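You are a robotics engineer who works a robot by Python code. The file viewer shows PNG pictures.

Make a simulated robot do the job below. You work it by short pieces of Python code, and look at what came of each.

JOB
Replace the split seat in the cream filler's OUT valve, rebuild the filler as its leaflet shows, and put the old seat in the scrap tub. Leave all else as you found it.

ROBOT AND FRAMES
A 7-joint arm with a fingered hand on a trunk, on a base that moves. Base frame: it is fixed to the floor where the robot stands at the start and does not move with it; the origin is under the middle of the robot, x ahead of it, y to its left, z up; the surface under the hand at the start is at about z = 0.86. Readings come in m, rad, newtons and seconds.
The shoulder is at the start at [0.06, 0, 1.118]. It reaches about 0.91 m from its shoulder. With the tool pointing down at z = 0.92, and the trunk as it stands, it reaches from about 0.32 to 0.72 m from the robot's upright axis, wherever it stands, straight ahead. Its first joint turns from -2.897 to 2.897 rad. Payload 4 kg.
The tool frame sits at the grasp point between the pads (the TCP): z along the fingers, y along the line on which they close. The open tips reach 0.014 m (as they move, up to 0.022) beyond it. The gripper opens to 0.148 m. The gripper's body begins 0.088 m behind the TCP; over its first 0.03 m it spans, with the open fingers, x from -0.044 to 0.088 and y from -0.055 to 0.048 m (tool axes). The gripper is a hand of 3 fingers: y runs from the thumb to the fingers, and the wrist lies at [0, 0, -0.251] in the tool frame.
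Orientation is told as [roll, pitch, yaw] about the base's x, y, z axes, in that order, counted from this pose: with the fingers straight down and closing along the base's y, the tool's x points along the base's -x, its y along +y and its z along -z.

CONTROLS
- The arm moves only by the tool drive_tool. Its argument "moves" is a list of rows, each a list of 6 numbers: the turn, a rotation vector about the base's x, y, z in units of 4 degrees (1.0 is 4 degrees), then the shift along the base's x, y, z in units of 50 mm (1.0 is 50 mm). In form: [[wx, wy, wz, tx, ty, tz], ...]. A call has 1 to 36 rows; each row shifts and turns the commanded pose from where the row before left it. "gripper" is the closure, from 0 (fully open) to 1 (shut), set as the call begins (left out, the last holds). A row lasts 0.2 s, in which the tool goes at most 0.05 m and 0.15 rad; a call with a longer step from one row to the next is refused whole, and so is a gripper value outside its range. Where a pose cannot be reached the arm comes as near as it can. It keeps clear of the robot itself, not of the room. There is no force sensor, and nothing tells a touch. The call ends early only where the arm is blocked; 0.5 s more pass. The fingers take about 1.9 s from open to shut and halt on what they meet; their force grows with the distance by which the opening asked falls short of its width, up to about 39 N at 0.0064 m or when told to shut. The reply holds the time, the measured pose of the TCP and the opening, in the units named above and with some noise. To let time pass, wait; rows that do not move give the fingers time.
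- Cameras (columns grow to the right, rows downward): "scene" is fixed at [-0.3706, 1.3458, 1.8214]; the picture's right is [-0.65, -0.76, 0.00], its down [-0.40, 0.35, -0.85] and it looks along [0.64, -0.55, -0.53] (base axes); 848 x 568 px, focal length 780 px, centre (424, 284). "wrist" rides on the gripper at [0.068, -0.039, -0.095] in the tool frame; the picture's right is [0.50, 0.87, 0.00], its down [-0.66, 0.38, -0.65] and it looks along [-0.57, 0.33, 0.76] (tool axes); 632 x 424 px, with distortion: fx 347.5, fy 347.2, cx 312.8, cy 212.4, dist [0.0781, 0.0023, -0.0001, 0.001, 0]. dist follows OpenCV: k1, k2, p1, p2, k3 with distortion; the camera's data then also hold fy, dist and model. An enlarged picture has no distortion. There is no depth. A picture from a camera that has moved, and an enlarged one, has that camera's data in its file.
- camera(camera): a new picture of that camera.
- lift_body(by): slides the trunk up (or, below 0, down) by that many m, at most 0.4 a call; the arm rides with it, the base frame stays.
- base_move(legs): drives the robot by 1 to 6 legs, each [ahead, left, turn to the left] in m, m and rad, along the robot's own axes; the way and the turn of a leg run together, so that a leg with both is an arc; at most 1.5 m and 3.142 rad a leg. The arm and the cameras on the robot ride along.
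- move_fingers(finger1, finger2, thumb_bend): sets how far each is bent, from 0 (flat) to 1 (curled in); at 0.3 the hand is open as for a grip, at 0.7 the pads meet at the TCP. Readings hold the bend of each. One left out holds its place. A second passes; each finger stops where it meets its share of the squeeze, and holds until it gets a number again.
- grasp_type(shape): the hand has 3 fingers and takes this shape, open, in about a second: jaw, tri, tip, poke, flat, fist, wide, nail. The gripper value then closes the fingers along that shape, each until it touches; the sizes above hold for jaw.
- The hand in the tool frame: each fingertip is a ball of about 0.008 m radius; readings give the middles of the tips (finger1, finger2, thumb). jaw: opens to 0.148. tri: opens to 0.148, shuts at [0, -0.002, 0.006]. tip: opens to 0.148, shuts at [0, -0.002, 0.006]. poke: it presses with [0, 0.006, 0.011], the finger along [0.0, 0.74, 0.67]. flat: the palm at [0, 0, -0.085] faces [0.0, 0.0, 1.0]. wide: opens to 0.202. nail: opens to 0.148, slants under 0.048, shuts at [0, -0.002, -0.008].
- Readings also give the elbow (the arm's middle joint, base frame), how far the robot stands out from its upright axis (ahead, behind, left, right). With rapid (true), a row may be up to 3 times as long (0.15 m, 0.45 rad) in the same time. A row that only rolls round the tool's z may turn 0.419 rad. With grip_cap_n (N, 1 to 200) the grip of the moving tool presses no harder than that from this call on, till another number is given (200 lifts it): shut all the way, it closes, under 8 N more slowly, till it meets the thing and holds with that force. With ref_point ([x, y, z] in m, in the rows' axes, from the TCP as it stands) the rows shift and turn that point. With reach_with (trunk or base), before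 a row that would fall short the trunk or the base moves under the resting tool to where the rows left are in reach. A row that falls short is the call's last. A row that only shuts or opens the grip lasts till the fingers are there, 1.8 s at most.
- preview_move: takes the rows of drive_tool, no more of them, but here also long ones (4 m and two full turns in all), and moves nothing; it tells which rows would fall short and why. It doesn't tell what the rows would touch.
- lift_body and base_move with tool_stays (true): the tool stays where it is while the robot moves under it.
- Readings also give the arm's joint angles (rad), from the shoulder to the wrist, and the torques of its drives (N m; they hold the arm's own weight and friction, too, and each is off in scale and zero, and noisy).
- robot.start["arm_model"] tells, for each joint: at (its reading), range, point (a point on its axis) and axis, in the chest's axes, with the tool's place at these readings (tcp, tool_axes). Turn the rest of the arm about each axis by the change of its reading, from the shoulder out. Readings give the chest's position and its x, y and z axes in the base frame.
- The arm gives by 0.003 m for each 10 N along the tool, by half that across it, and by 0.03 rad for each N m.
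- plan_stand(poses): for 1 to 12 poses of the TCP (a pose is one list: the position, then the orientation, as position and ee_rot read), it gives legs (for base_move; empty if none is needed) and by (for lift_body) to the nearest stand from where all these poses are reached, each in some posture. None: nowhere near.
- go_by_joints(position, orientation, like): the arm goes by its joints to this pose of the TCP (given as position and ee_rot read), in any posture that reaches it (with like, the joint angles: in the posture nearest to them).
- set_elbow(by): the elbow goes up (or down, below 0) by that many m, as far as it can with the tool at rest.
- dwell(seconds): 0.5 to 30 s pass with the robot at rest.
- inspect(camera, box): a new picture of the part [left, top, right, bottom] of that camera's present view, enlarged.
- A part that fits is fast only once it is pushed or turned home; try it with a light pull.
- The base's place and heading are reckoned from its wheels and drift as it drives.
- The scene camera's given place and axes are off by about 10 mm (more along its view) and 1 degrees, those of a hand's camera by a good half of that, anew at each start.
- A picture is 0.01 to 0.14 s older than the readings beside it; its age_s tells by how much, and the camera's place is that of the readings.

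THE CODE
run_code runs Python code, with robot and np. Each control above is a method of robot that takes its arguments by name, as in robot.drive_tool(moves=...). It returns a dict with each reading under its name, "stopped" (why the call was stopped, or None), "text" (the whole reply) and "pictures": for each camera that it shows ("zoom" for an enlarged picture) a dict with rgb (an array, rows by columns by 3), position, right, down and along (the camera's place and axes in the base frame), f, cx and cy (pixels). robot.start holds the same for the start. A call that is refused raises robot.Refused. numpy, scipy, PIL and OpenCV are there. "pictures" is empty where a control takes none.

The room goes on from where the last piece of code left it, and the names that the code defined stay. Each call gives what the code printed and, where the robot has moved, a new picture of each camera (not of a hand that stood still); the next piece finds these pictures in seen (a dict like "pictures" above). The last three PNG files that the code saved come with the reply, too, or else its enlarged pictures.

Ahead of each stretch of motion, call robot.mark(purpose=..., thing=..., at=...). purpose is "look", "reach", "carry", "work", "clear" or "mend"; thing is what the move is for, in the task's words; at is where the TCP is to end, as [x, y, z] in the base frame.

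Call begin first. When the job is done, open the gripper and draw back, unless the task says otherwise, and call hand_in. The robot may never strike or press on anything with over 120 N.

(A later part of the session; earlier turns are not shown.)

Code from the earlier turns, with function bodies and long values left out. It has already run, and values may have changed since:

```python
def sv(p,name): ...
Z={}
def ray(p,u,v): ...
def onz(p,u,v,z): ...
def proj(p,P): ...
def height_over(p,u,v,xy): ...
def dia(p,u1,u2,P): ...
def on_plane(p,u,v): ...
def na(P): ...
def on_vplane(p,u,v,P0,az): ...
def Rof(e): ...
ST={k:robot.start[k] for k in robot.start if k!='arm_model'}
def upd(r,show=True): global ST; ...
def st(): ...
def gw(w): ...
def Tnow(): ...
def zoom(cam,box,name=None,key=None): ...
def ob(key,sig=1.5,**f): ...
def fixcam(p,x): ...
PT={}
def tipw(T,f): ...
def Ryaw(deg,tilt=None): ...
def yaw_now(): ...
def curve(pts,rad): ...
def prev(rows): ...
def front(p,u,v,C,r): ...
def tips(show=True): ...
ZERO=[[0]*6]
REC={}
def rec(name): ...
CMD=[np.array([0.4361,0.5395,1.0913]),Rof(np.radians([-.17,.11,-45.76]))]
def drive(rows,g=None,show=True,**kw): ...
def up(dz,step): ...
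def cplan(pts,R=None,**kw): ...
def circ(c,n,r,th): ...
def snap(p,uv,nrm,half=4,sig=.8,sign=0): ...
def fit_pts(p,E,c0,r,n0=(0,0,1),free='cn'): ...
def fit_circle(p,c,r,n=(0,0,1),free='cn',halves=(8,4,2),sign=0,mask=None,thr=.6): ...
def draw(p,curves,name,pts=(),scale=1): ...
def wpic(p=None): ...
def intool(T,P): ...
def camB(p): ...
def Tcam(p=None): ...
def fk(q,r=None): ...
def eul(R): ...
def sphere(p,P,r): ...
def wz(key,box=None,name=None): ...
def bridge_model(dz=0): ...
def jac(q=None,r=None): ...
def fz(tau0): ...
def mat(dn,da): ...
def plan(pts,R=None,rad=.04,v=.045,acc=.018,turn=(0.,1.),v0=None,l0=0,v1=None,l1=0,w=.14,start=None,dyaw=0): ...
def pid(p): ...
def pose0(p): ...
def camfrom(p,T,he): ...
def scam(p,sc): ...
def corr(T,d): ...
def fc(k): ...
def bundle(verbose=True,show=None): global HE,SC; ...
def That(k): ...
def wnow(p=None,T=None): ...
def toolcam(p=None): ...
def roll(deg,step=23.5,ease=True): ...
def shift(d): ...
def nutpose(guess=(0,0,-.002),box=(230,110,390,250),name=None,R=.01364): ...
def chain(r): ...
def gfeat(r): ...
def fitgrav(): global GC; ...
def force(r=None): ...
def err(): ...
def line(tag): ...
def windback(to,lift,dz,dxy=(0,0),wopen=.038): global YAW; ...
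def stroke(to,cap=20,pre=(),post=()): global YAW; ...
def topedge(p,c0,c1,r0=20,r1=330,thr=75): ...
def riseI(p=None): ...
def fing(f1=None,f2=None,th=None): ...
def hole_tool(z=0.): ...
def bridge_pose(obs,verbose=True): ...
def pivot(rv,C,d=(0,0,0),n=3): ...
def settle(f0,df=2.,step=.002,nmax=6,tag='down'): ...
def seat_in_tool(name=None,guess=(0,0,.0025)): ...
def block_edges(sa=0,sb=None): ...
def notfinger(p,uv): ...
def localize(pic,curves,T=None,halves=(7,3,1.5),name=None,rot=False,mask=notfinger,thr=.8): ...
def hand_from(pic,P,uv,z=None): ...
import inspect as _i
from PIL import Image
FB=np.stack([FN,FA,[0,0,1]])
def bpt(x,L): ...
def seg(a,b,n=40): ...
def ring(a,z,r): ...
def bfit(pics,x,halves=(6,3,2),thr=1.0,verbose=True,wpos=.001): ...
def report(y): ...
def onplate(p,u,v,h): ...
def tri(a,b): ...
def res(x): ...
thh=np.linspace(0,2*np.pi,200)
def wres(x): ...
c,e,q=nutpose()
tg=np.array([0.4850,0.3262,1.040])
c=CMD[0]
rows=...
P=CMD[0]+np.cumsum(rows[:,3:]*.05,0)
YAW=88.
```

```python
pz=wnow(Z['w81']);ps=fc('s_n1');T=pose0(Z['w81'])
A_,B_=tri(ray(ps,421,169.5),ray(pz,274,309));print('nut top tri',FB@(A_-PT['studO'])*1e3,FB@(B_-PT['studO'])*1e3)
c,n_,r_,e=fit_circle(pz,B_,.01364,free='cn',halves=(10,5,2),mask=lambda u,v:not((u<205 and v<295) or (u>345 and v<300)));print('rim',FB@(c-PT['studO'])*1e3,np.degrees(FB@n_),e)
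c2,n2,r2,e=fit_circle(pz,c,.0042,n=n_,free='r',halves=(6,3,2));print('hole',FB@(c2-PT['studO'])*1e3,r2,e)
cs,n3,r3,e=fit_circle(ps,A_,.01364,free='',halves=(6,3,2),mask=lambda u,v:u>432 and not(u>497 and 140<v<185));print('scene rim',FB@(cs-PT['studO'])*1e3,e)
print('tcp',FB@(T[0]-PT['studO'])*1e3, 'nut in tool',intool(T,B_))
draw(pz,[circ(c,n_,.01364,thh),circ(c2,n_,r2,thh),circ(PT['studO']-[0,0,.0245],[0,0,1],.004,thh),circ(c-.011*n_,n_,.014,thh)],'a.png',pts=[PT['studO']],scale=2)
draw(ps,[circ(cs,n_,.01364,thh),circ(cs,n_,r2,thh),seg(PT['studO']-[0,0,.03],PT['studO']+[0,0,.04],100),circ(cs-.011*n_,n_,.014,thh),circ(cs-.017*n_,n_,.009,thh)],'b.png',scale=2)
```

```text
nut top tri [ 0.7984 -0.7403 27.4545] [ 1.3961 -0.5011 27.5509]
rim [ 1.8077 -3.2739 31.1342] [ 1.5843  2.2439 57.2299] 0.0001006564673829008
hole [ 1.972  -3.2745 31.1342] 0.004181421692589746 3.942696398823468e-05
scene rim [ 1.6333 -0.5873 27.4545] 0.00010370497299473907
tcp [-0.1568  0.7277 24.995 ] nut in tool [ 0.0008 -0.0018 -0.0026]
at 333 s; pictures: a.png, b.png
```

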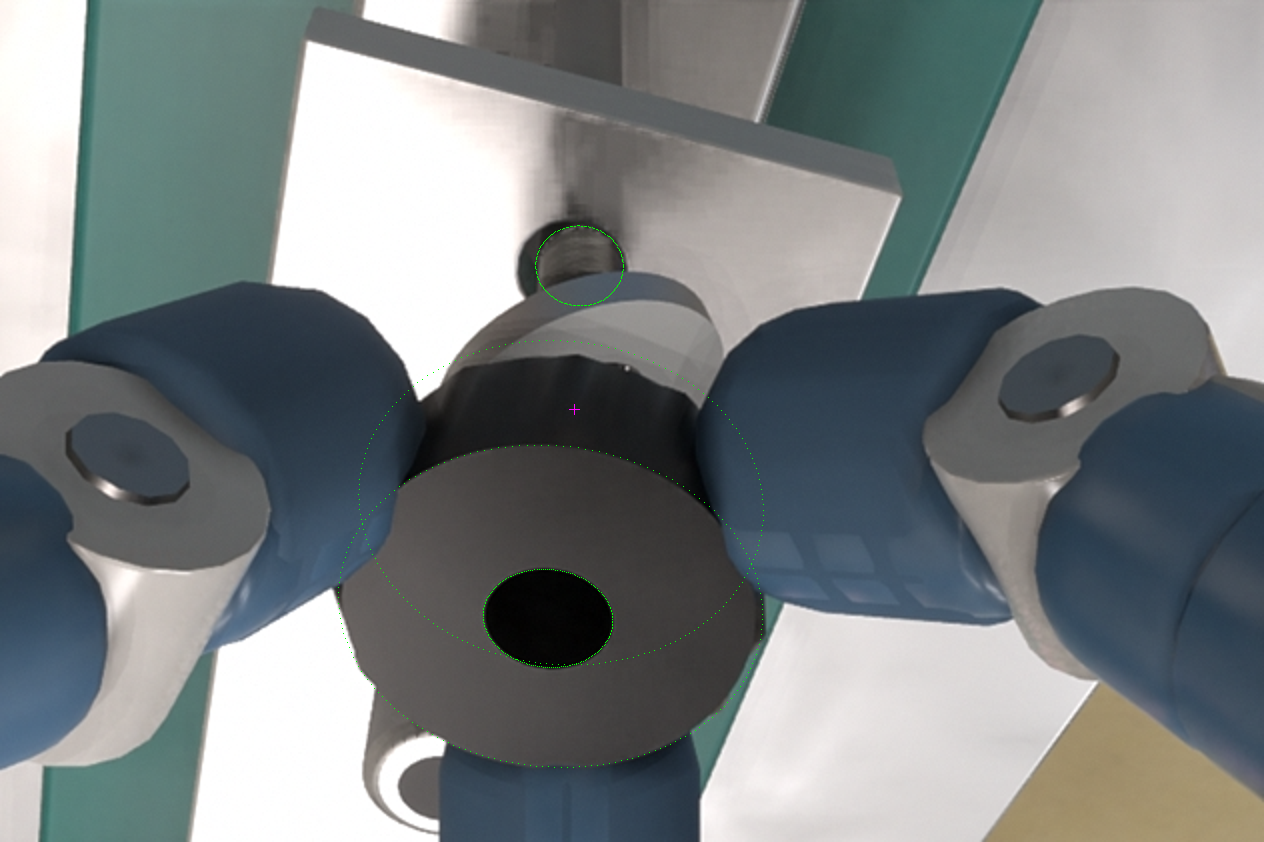

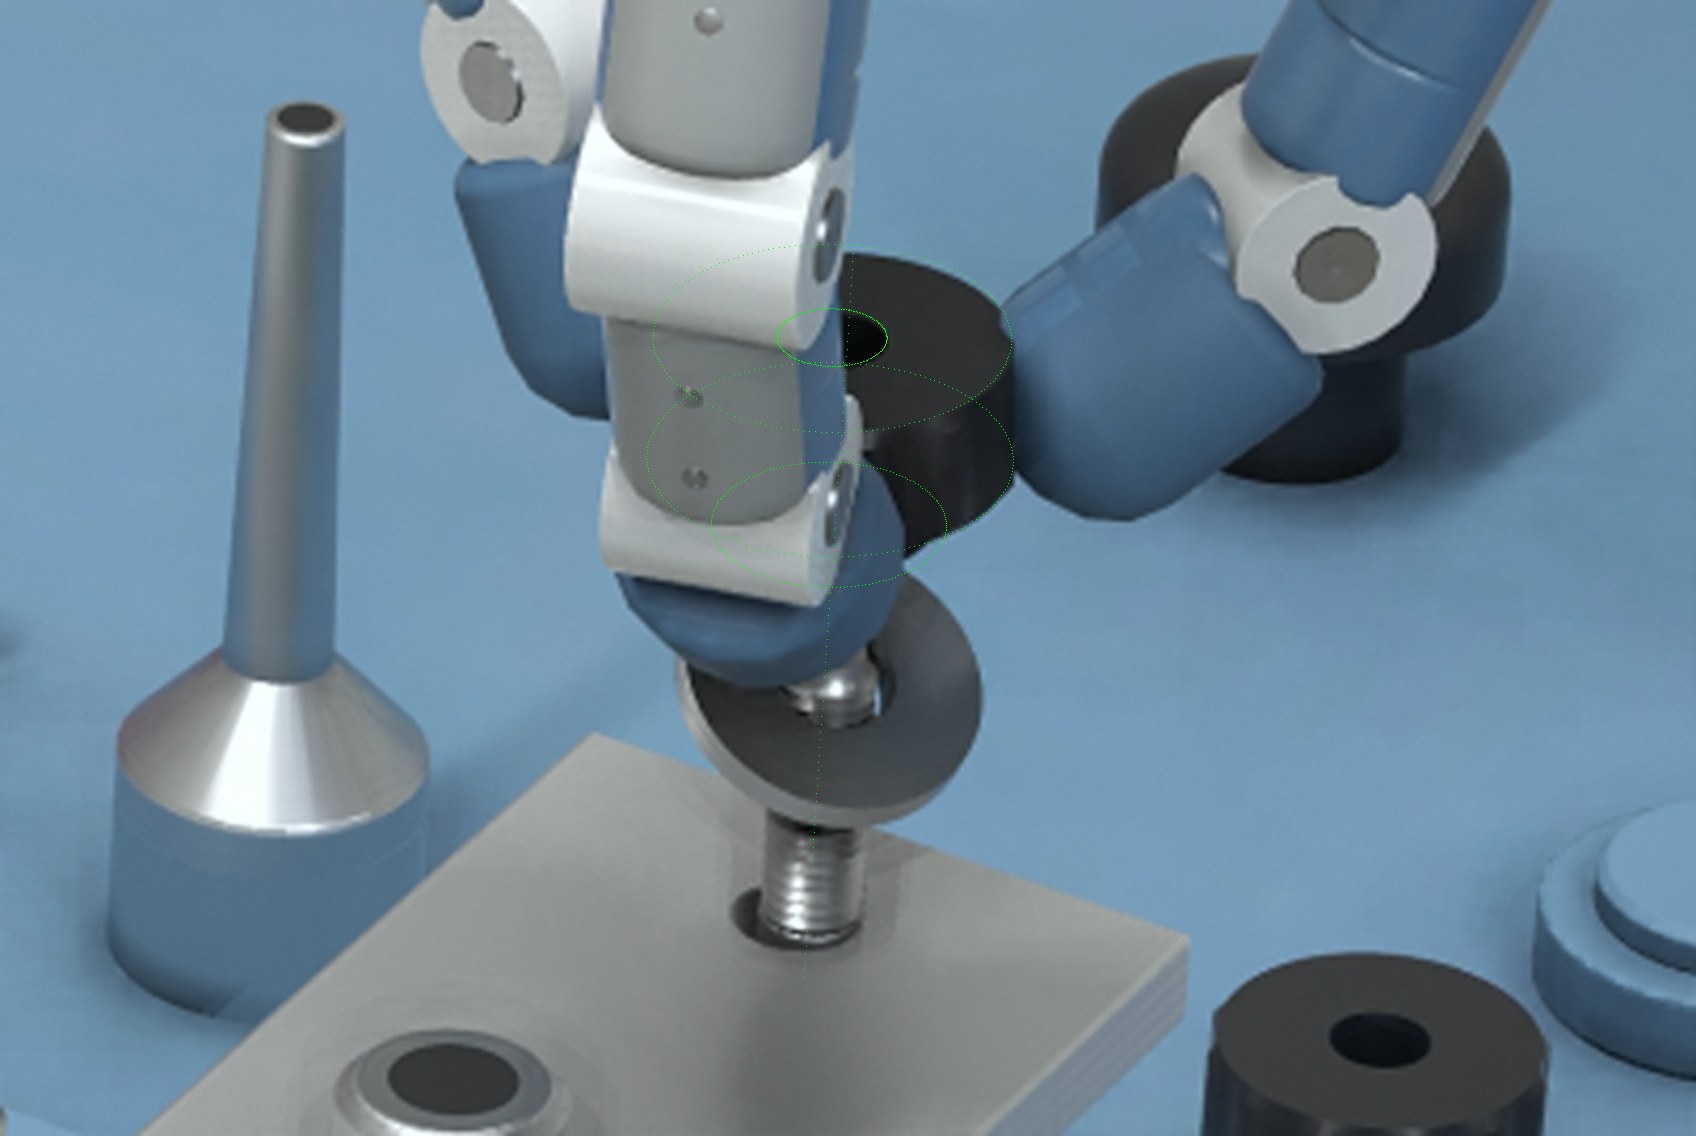

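```python
robot.mark(purpose="carry",thing="OUT thumb nut",at=[0.484,0.3266,1.014])
drive(shift(np.array([-.0009,.0007,-.003])@FB)+up(-.0095,.0019),show=False);line('meet')
zoom('wrist',[230,70,400,250],'a.png','w82');zoom('scene',[505,262,550,307],'b.png','s_n2')
```

```text
meet t 334.2 yaw 88 cmd [0.484  0.3267 1.0275] rd [0.  0.2 1.1] w 0.0274 ctr [-0.6 -1.   4.6] cw [1.  0.6] F [-0.3  0.1  0.1] t7 0.01 q -0.34 -2.745
at 334 s; pictures: scene, wrist, a.png, b.png
```

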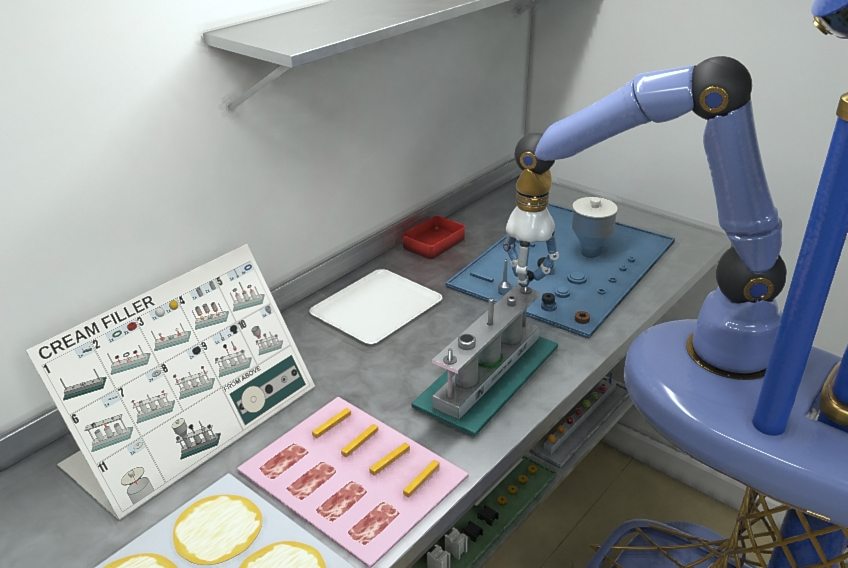

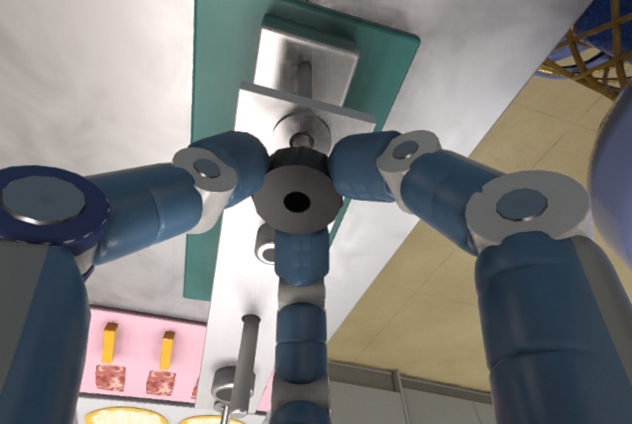

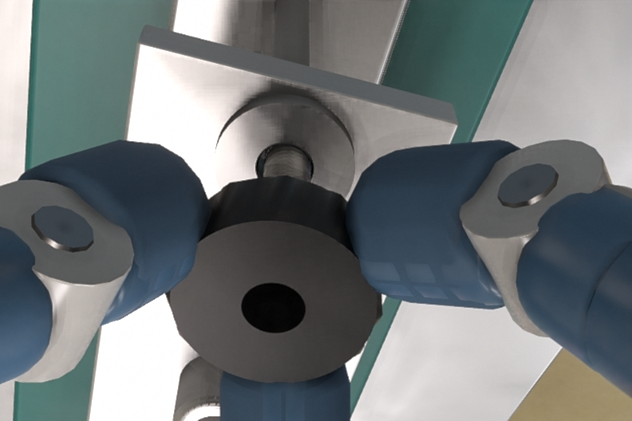

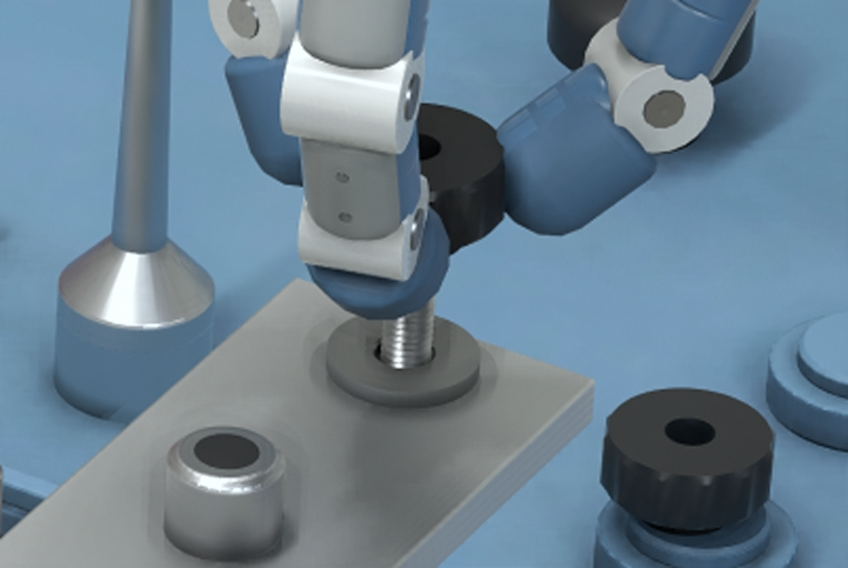

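```python
drive(up(-.006,.003),show=False);f,_=line('d1')
if f[2]<3:
    drive(up(-.0075,.0025),show=False);f,_=line('d2')
tips()
zoom('wrist',[230,70,400,250],'a.png','w83');zoom('scene',[505,262,550,307],'b.png','s_n3')
```

```text
d1 t 334.9 yaw 88 cmd [0.484  0.3267 1.0215] rd [-0.2 -0.4  1.2] w 0.0274 ctr [-0.7 -1.8  4.9] cw [1.8 0.6] F [-0.1 -0.1  0.8] t7 -0.04 q -0.337 -2.749 
d2 t 336.0 yaw 88 cmd [0.484  0.3267 1.014 ] rd [-1.5  0.9  0.5] w 0.0273 ctr [ 0.7 -1.6  5.3] cw [ 1.6 -0.8] F [-0.4 -0.7  0.5] t7 -0.03 q -0.332 -2.751 
   tips [[0.0174, 0.0089, 0.0046], [-0.0164, 0.0081, 0.0057], [0.0003, -0.0213, 0.0057]] centre(tool) [ 0.0007 -0.0016] d 0.0234 world [0.4841 0.3268 1.0092]
at 336 s; pictures: scene, wrist, a.png, b.png
```

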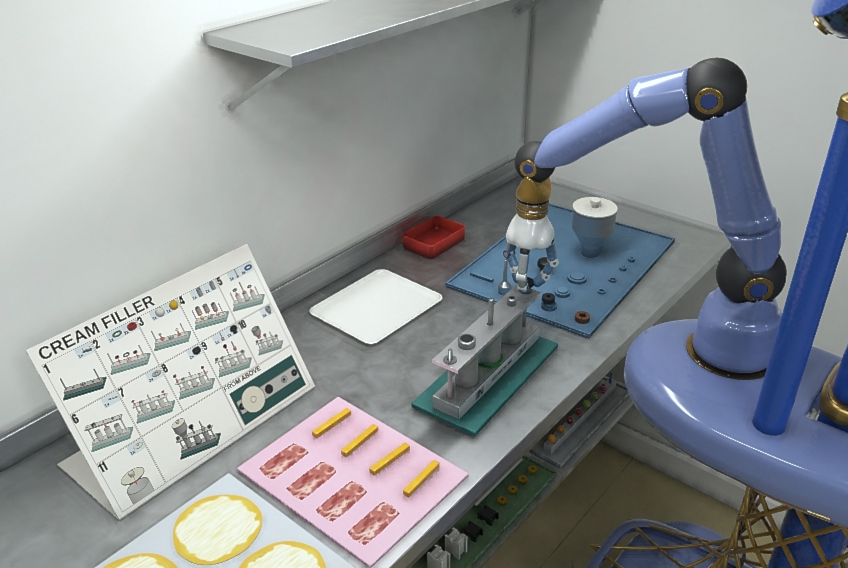

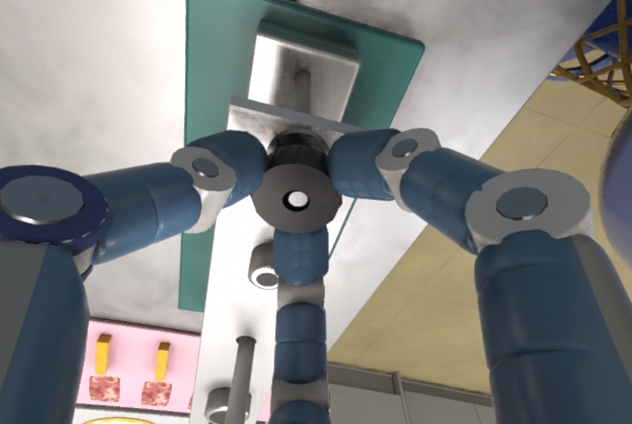

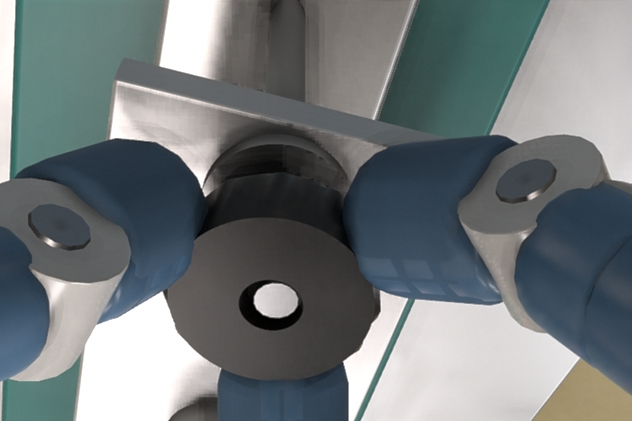

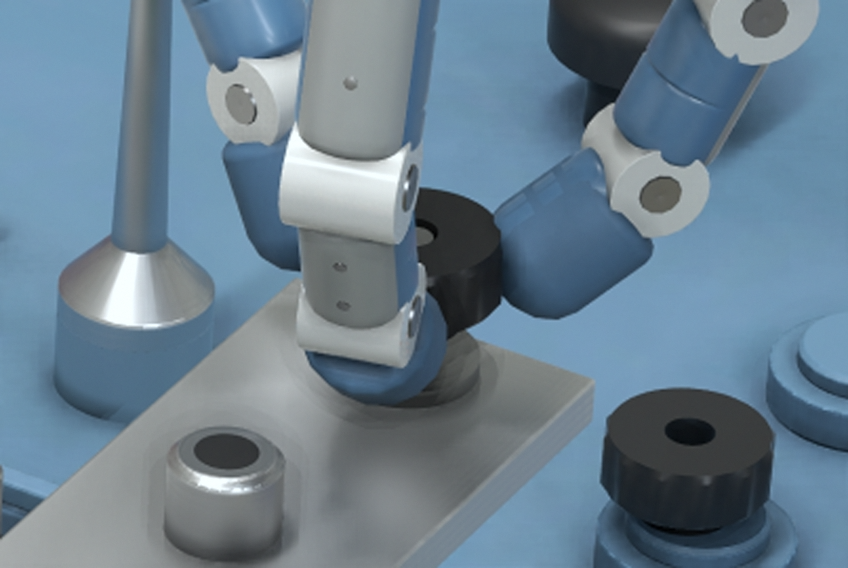

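```python
def nutz(key,C,box,name=None):
    "height of a nut's top from the wrist picture, by its bore and the stud's tip, and from the scene"
    return zoom('scene',box,name,key)
robot.mark(purpose="work",thing="OUT thumb nut",at=[0.4852,0.3258,1.011])
drive(shift([.0004,-.0003,-.002]),show=False);f,_=line('press')
if f[2]<2.5:
    drive(shift([0,0,-.0015]),show=False);f,_=line('press2')
zoom('wrist',[230,110,390,250],'a.png','w84');zoom('scene',[505,262,550,307],'b.png','s_n4')
```

```text
press t 336.4 yaw 88 cmd [0.4844 0.3264 1.012 ] rd [-1.8 -0.2  0.6] w 0.0274 ctr [ 0.7 -0.4  5. ] cw [ 0.4 -0.7] F [-1.3  0.1  0.1] t7 -0.01 q -0.332 -2.754 
press2 t 336.7 yaw 88 cmd [0.4844 0.3264 1.0105] rd [-1.8 -0.1  1.9] w 0.0274 ctr [ 0.7 -0.4  5. ] cw [ 0.4 -0.7] F [-0.7 -0.4  3. ] t7 0.07 q -0.332 -2.754
at 337 s; pictures: scene, wrist, a.png, b.png
```

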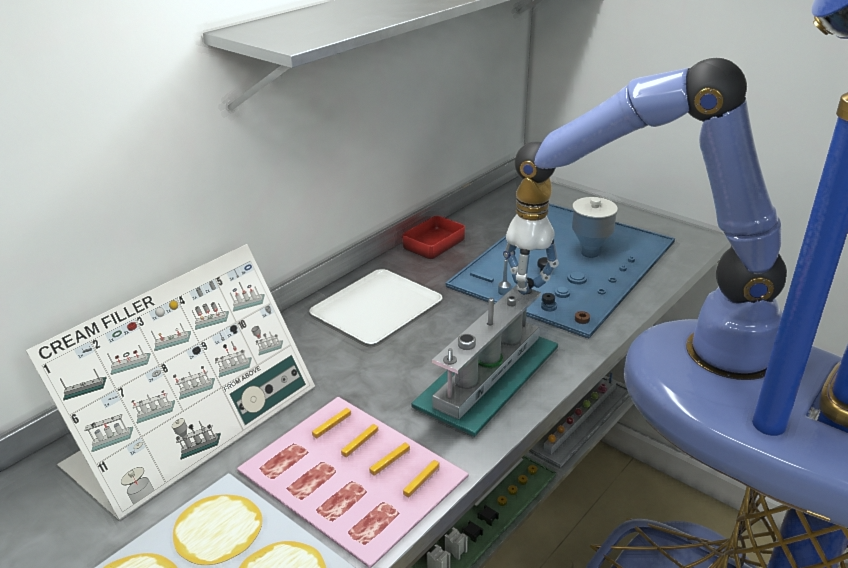

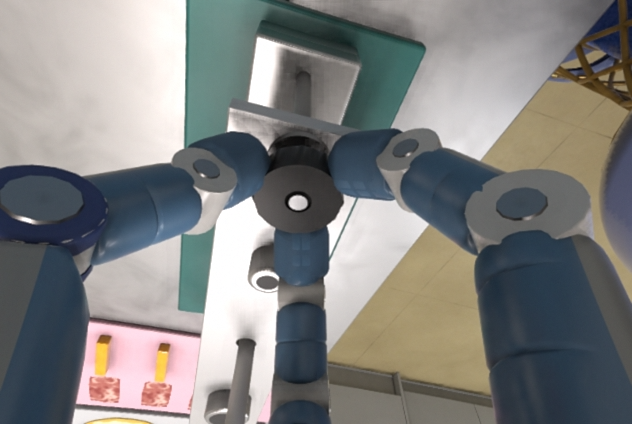

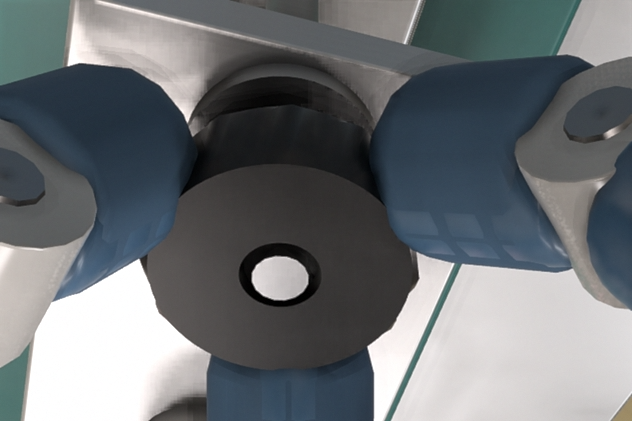

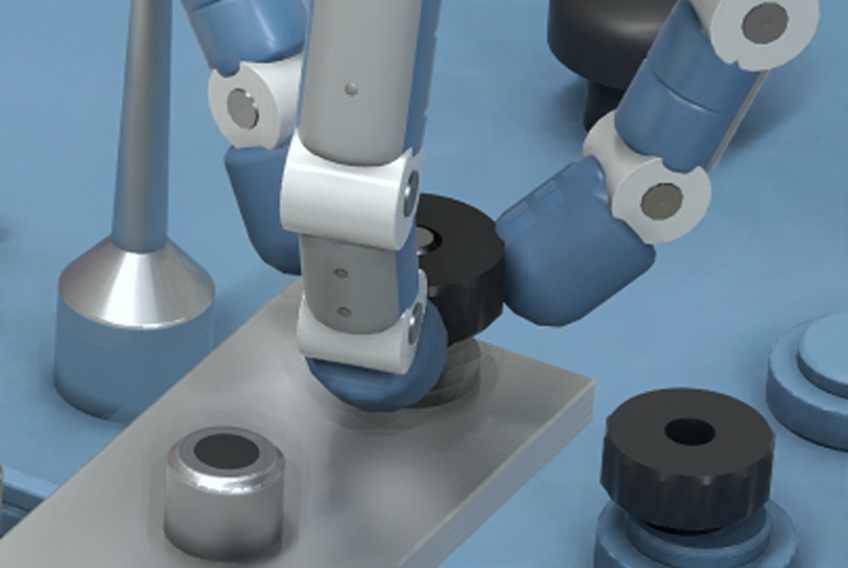

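```python
drive(shift([.0005,-.0004,0])+roll(-340),show=False);YAW=-252.;line('s1');tips()
zoom('wrist',[230,110,390,250],'a.png','w85');zoom('scene',[505,262,550,307],'b.png','s_n5');print(ST['joint angles'])
```

```text
s1 t 340.4 yaw -252 cmd [0.4849 0.326  1.0105] rd [-0.6  0.   0.2] w 0.028 ctr [ 0.3 -0.3  5. ] cw [ 0.4 -0.2] F [-4.2 -1.3  1. ] t7 0.06 q -1.539 2.466 
   tips [[0.0168, 0.0096, 0.005], [-0.016, 0.0099, 0.0051], [-0.0005, -0.0195, 0.0048]] centre(tool) [ 0.0003 -0.0003] d 0.0225 world [0.4847 0.3258 1.0057]
[-1.365, 0.866, -1.539, 2.0, 0.923, 1.278, 2.466]
at 340 s; pictures: scene, wrist, a.png, b.png
```

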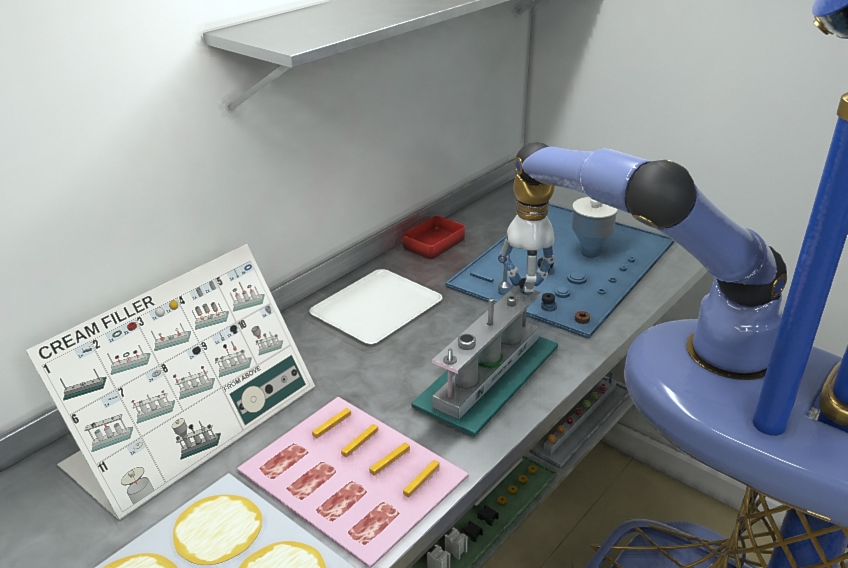

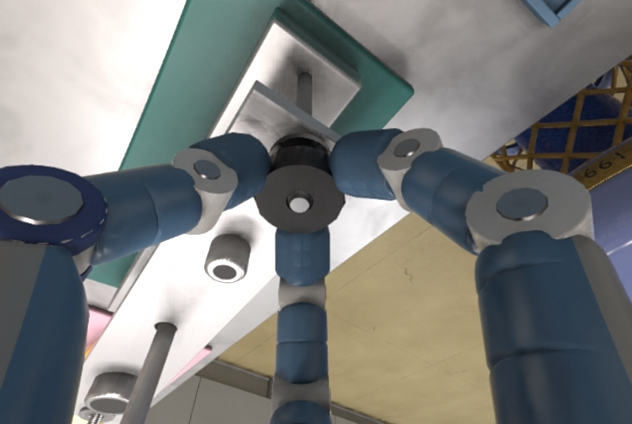

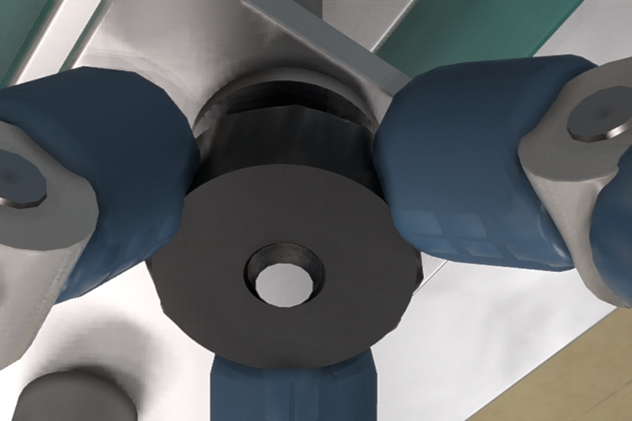

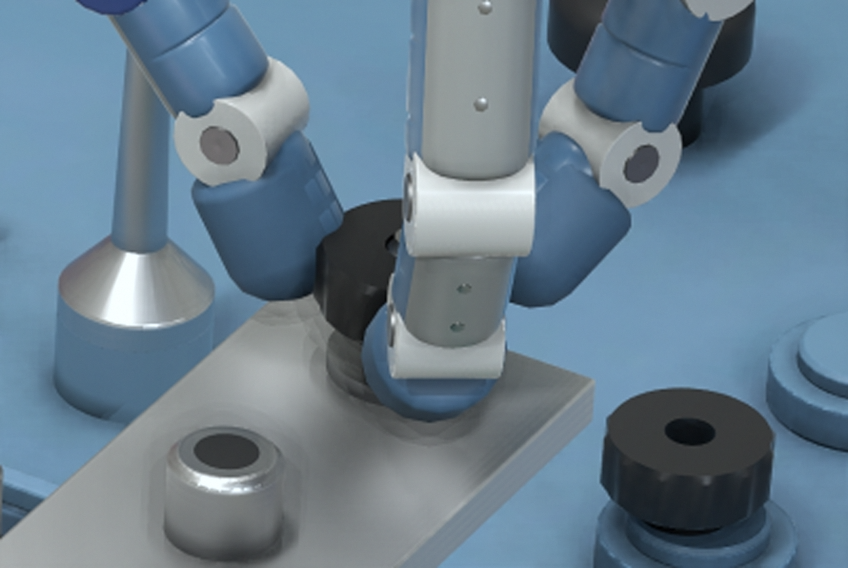

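```python
def stroke2(to,w=.0215,cap=20,pre=()):
    global YAW
    drive(ZERO+list(pre)+roll(to-YAW),g=gw(w),grip_cap_n=cap,show=False);YAW=to
def proud(key,name=None):
    "how far the stud's tip stands out of the nut, from the wrist picture"
    p=zoom('wrist',[230,110,390,250],name,key);q=toolcam(p)
    c,n,r,e=fit_circle(q,np.array([.0015,-.001,-.003]),.01364,free='c',halves=(14,6,2));return c,e
robot.mark(purpose="work",thing="OUT thumb nut",at=[0.4846,0.326,1.0095])
windback(88,0,.0003,dxy=(-.0002,0));line('wb');print(proud('w86'))
stroke2(-252);line('s2');print(proud('w87','a.png'))
windback(88,0,-.0011);line('wb')
stroke2(-252);line('s3');print(proud('w88','b.png'))
zoom('scene',[505,262,550,307],'c.png','s_n6')
```

```text
wb t 344.9 yaw 88 cmd [0.4847 0.326  1.0108] rd [-0.2  0.7  1. ] w 0.0368 ctr [-0.3  0.   5.6] cw [-0.   0.2] F [-0.1 -0.1 -0.3] t7 0.03 q -0.37 -2.761 
(array([ 0.0023, -0.0012, -0.0042]), np.float64(3.10879079108619e-05))
s2 t 349.2 yaw -252 cmd [0.4847 0.326  1.0108] rd [-0.2  0.5 -0.9] w 0.0281 ctr [0.  0.1 5.1] cw [-0.1 -0. ] F [-0.5 -1.3 -4.2] t7 0.07 q -1.534 2.466 
(array([ 0.0016, -0.0004, -0.0039]), np.float64(2.6981060636145984e-05))
wb t 353.5 yaw 88 cmd [0.4847 0.326  1.0097] rd [0.1 1.  1.6] w 0.0386 ctr [-0.5  0.5  5.5] cw [-0.5  0.5] F [-0.5  0.2  0.4] t7 0.03 q -0.36 -2.765 
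s3 t 357.6 yaw -252 cmd [0.4847 0.326  1.0097] rd [ 0.1  0.2 -1.2] w 0.027 ctr [-0.2 -0.8  4.7] cw [0.7 0.4] F [-1.9 -1.4 -2.7] t7 0.02 q -1.529 2.468 
(array([ 0.0019, -0.0014, -0.0044]), np.float64(2.8331868374691094e-05))
at 358 s; pictures: scene, wrist, a.png, b.png, c.png
```

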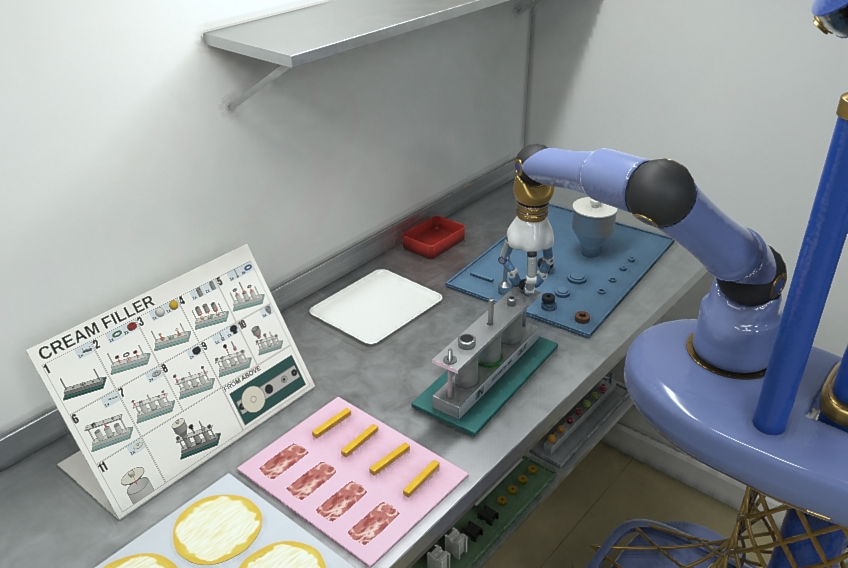

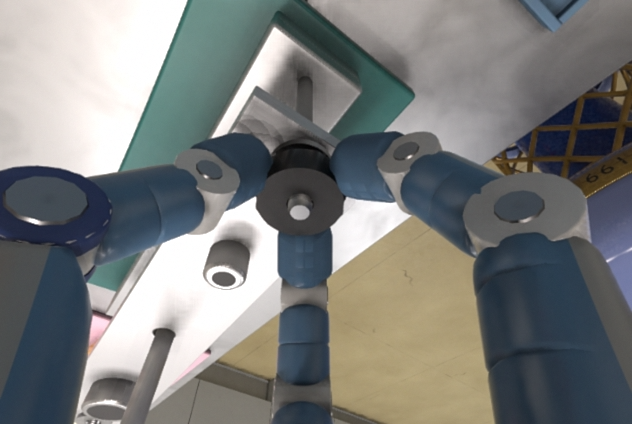

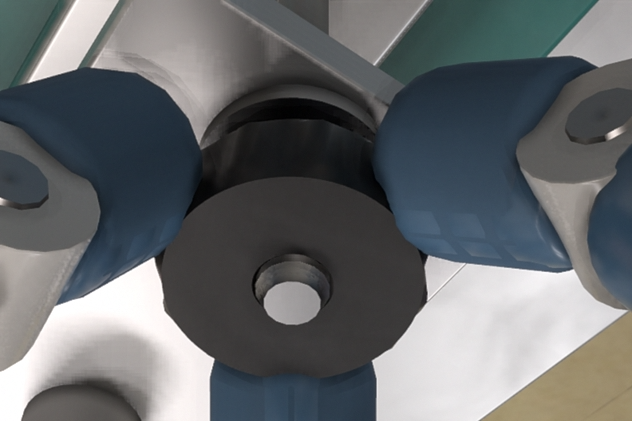

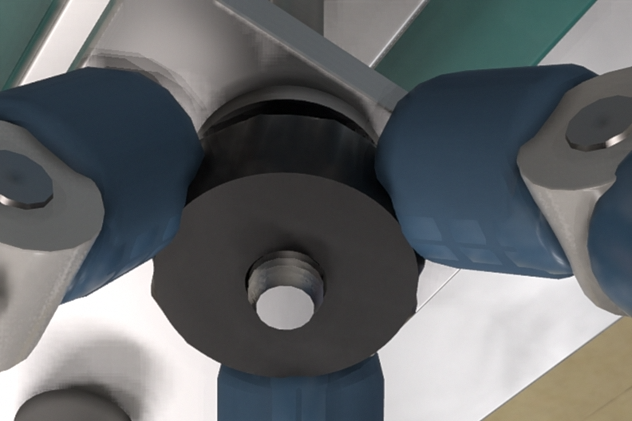

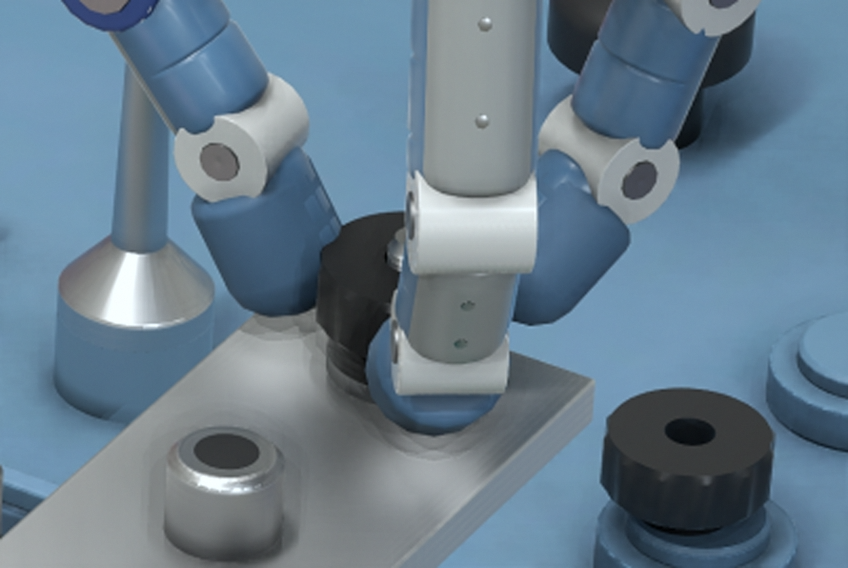

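```python
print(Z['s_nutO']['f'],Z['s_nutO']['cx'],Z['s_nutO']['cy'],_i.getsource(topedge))
p=zoom('scene',[490,255,570,325],None,'s_n7');print(p['f'],p['cx'],p['cy'])
a=Z['s_nutO']['rgb'][150:370,280:520];b=p['rgb'][150:370,280:520]
Image.fromarray(np.hstack([a,b])).resize((1440,660),Image.BICUBIC).save('a.png')
Image.fromarray(np.hstack([Z['w18_z']['rgb'],Z['w88']['rgb']])).save('b.png')
Image.fromarray(np.hstack([REC['nutO_on']['wrist']['rgb'][110:250,230:390],robot.camera(camera='wrist')['pictures']['wrist']['rgb'][110:250,230:390]])).resize((1280,560),Image.BICUBIC).save('c.png')
```

```text
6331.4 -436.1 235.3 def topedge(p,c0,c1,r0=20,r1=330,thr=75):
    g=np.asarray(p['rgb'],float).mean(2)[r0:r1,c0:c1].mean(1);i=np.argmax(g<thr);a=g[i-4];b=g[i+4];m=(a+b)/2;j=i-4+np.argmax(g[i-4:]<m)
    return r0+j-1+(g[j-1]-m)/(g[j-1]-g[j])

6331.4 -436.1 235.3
at 358 s; pictures: a.png, b.png, c.png
```

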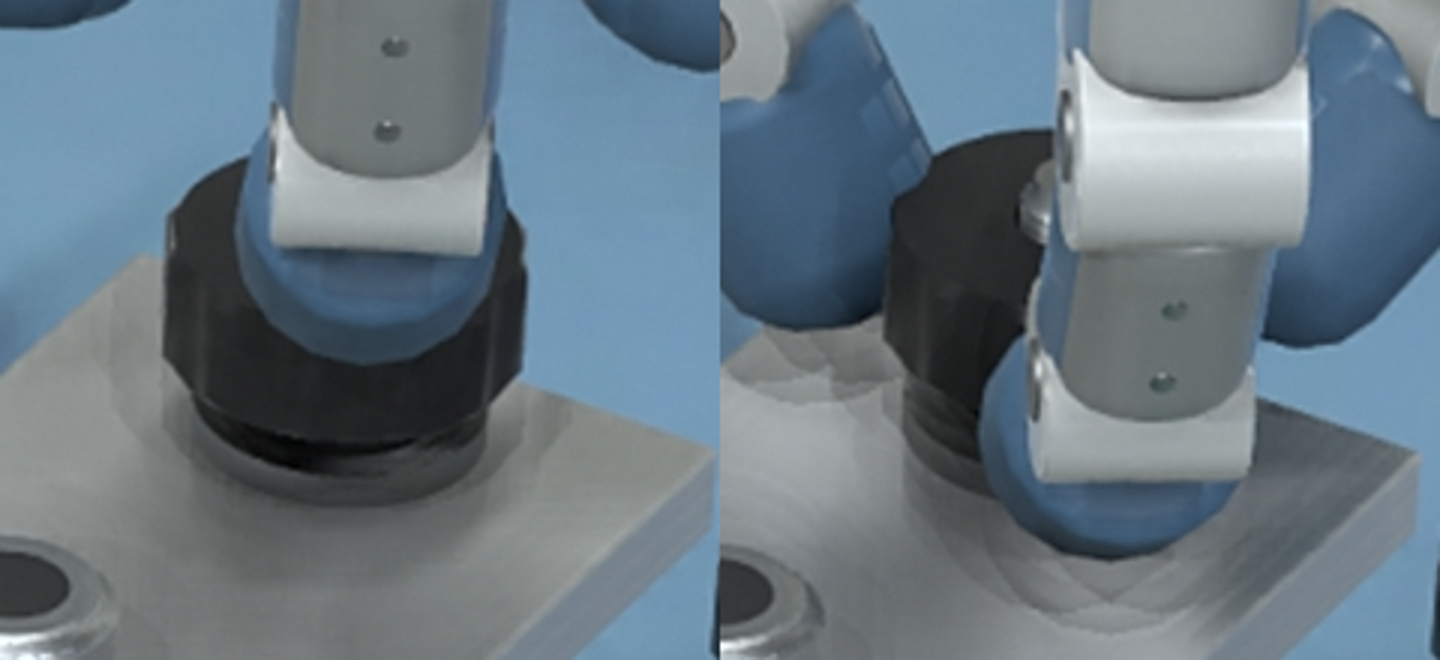

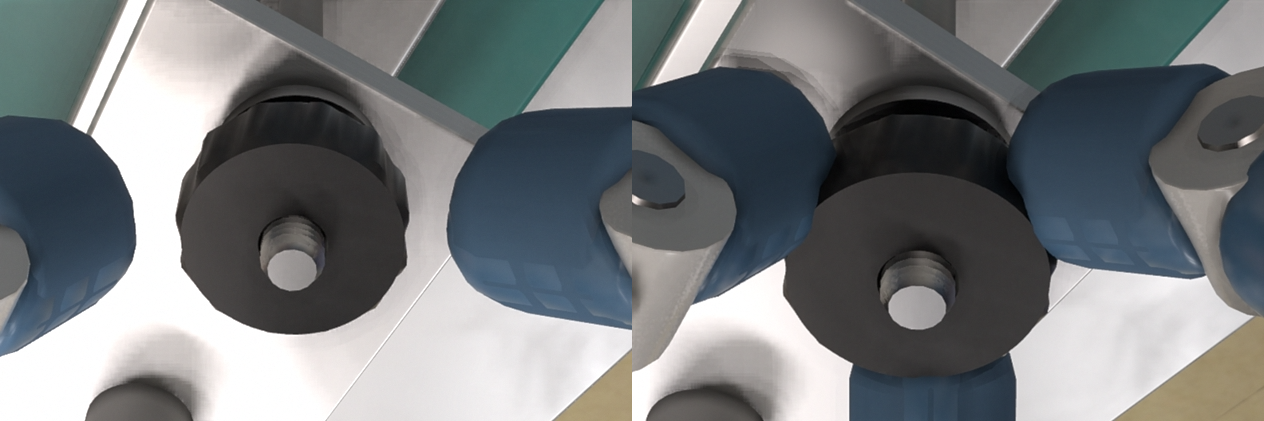

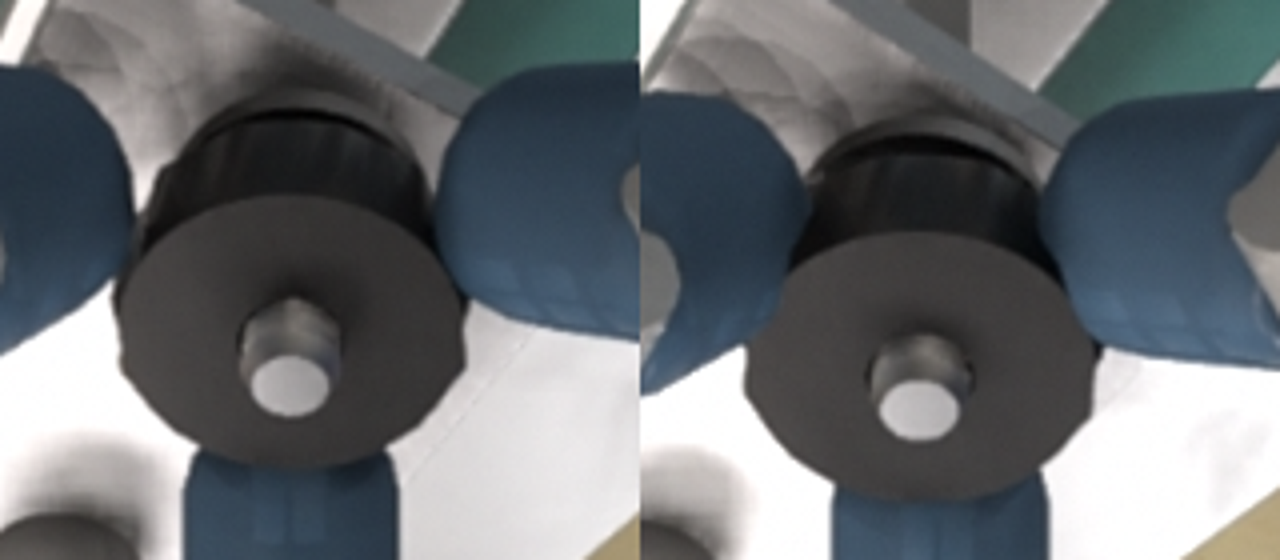

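```python
robot.mark(purpose="work",thing="OUT thumb nut",at=[0.4847,0.326,1.0083])
windback(92,0,-.0014);line('wb')
stroke2(-165,w=.021,cap=25);line('s4a');print(force()[1],ST['joint torques']);proud('w89','a.png')
if abs(force()[1])<.2:
    drive(roll(-97,step=14),show=False);YAW=-262.;line('s4b');print(force()[1],ST['joint torques']);tips();proud('w90','b.png')
p=zoom('scene',[490,255,570,325],'c.png','s_n8')
```

```text
wb t 362.3 yaw 92 cmd [0.4847 0.326  1.0083] rd [-0.8 -0.6  0.3] w 0.0385 ctr [0.4 0.1 5.9] cw [-0.1 -0.4] F [-0.1  0.2  0.1] t7 -0.01 q -0.311 -2.819 
s4a t 365.7 yaw -165 cmd [0.4847 0.326  1.0083] rd [-0.6  0.1 -0.3] w 0.0273 ctr [ 0.9 -0.5  5. ] cw [0.7 0.7] F [ 0.4 -3.1 -5. ] t7 0.08 q -1.255 1.199 
0.08066666666666668 [-1.37, -10.67, -3.8, -6.36, 0.65, 0.24, 0.07]
s4b t 368.3 yaw -262 cmd [0.4847 0.326  1.0083] rd [-0.1  0.9  0.5] w 0.0263 ctr [ 1.5 -2.   5.5] cw [ 2.1 -1.2] F [ 0.4  0.6 -6. ] t7 0.01 q -1.555 2.616 
0.010666666666666666 [0.35, -12.24, -7.45, -4.48, -0.19, 0.11, 0.0]
   tips [[0.0167, 0.0085, 0.0057], [-0.0135, 0.0089, 0.0054], [0.0002, -0.0204, 0.0054]] centre(tool) [ 0.0015 -0.002 ] d 0.021 world [0.4867 0.3257 1.0033]
at 368 s; pictures: scene, wrist, a.png, b.png, c.png
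```

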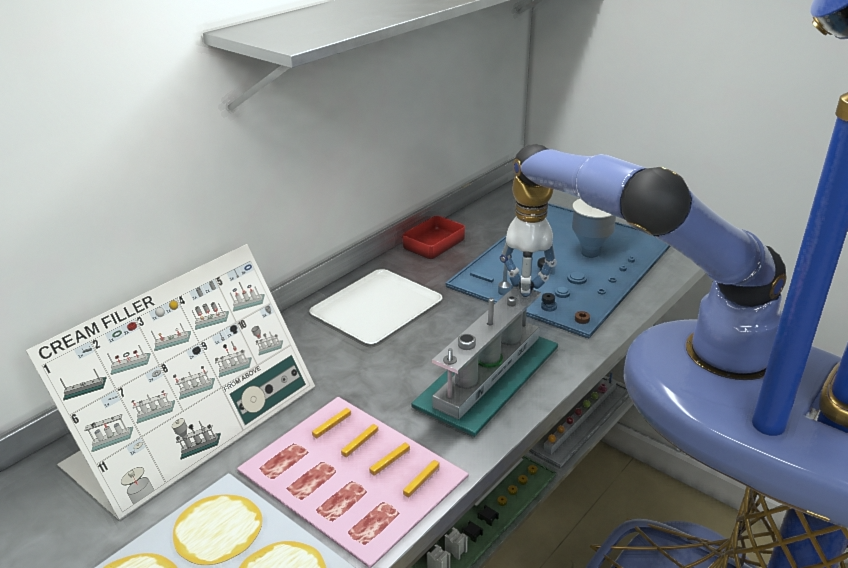

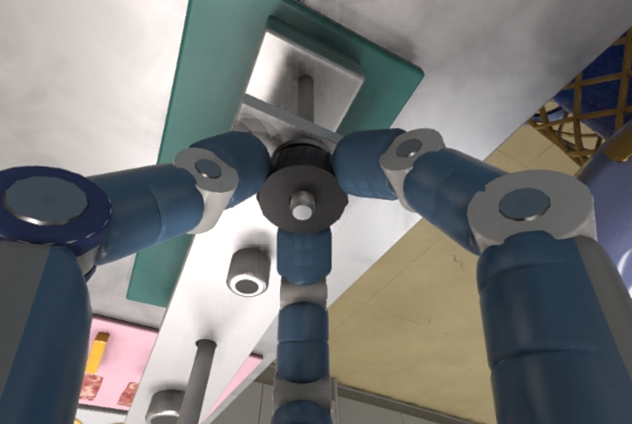

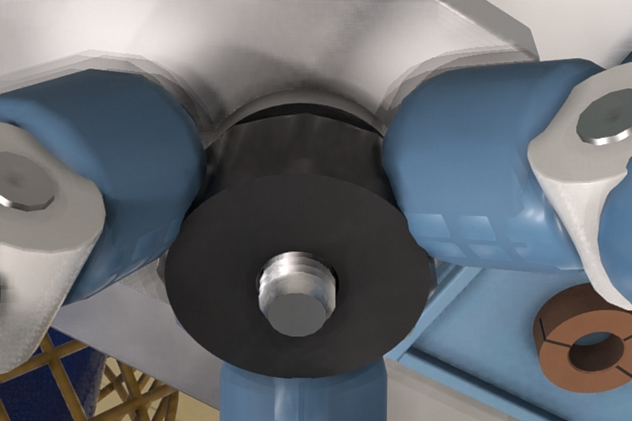

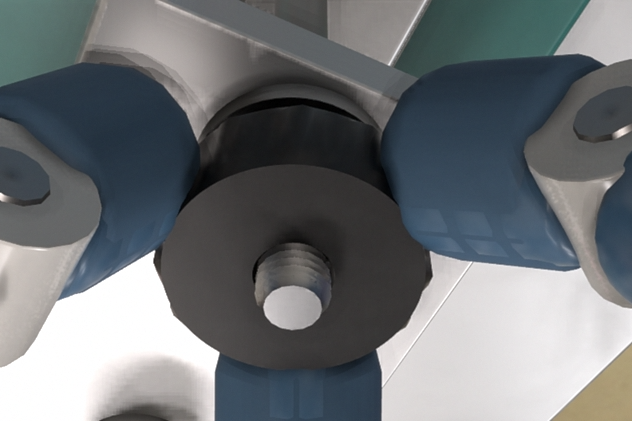

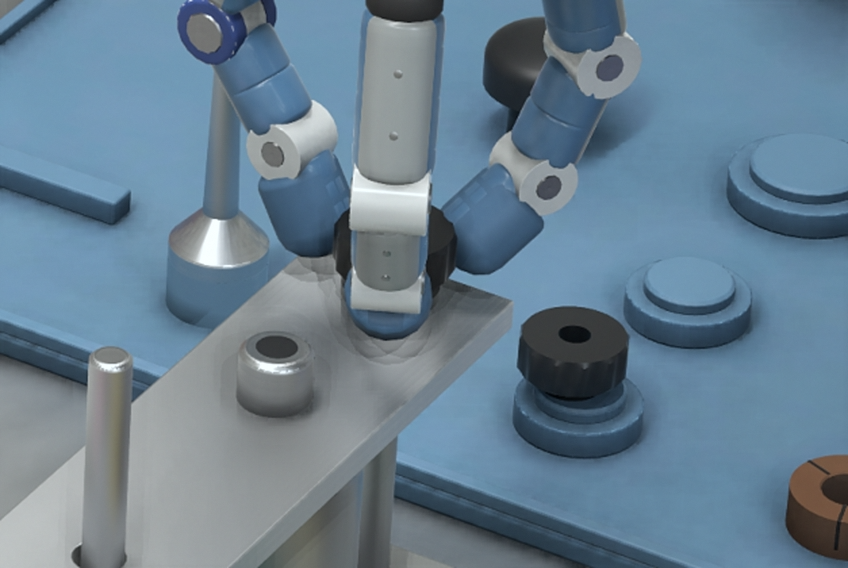

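```python
windback(92,0,-.0006);line('wb');proud('w91','a.png')
drive(ZERO+roll(-60,step=12),g=gw(.021),grip_cap_n=25,show=False);YAW=32.;line('s5a');print(ST['joint torques'],ST['ee_rot']);tips();proud('w92','b.png')
```

```text
wb t 373.6 yaw 92 cmd [0.4847 0.326  1.0077] rd [-0.3 -0.5 -0.3] w 0.038 ctr [ 0.1 -0.5  5.9] cw [ 0.5 -0.1] F [-0.2 -0.1  1.1] t7 0.04 q -0.333 -2.826 
s5a t 375.9 yaw 32 cmd [0.4847 0.326  1.0077] rd [-0.3  0.4 -0.3] w 0.027 ctr [ 0.3 -0.6  5. ] cw [ 0.1 -0.7] F [-0.3 -0.2 -2.2] t7 0.03 q -0.517 -1.84 
[-0.45, -11.81, -1.26, -5.44, -0.02, -0.11, 0.02] [0.0, -0.001, 0.552]
   tips [[0.0174, 0.0098, 0.0052], [-0.0169, 0.0096, 0.0045], [0.0002, -0.0206, 0.0053]] centre(tool) [ 0.0003 -0.0006] d 0.024 world [0.4845 0.3257 1.0024]
at 376 s; pictures: scene, wrist, a.png, b.png
```

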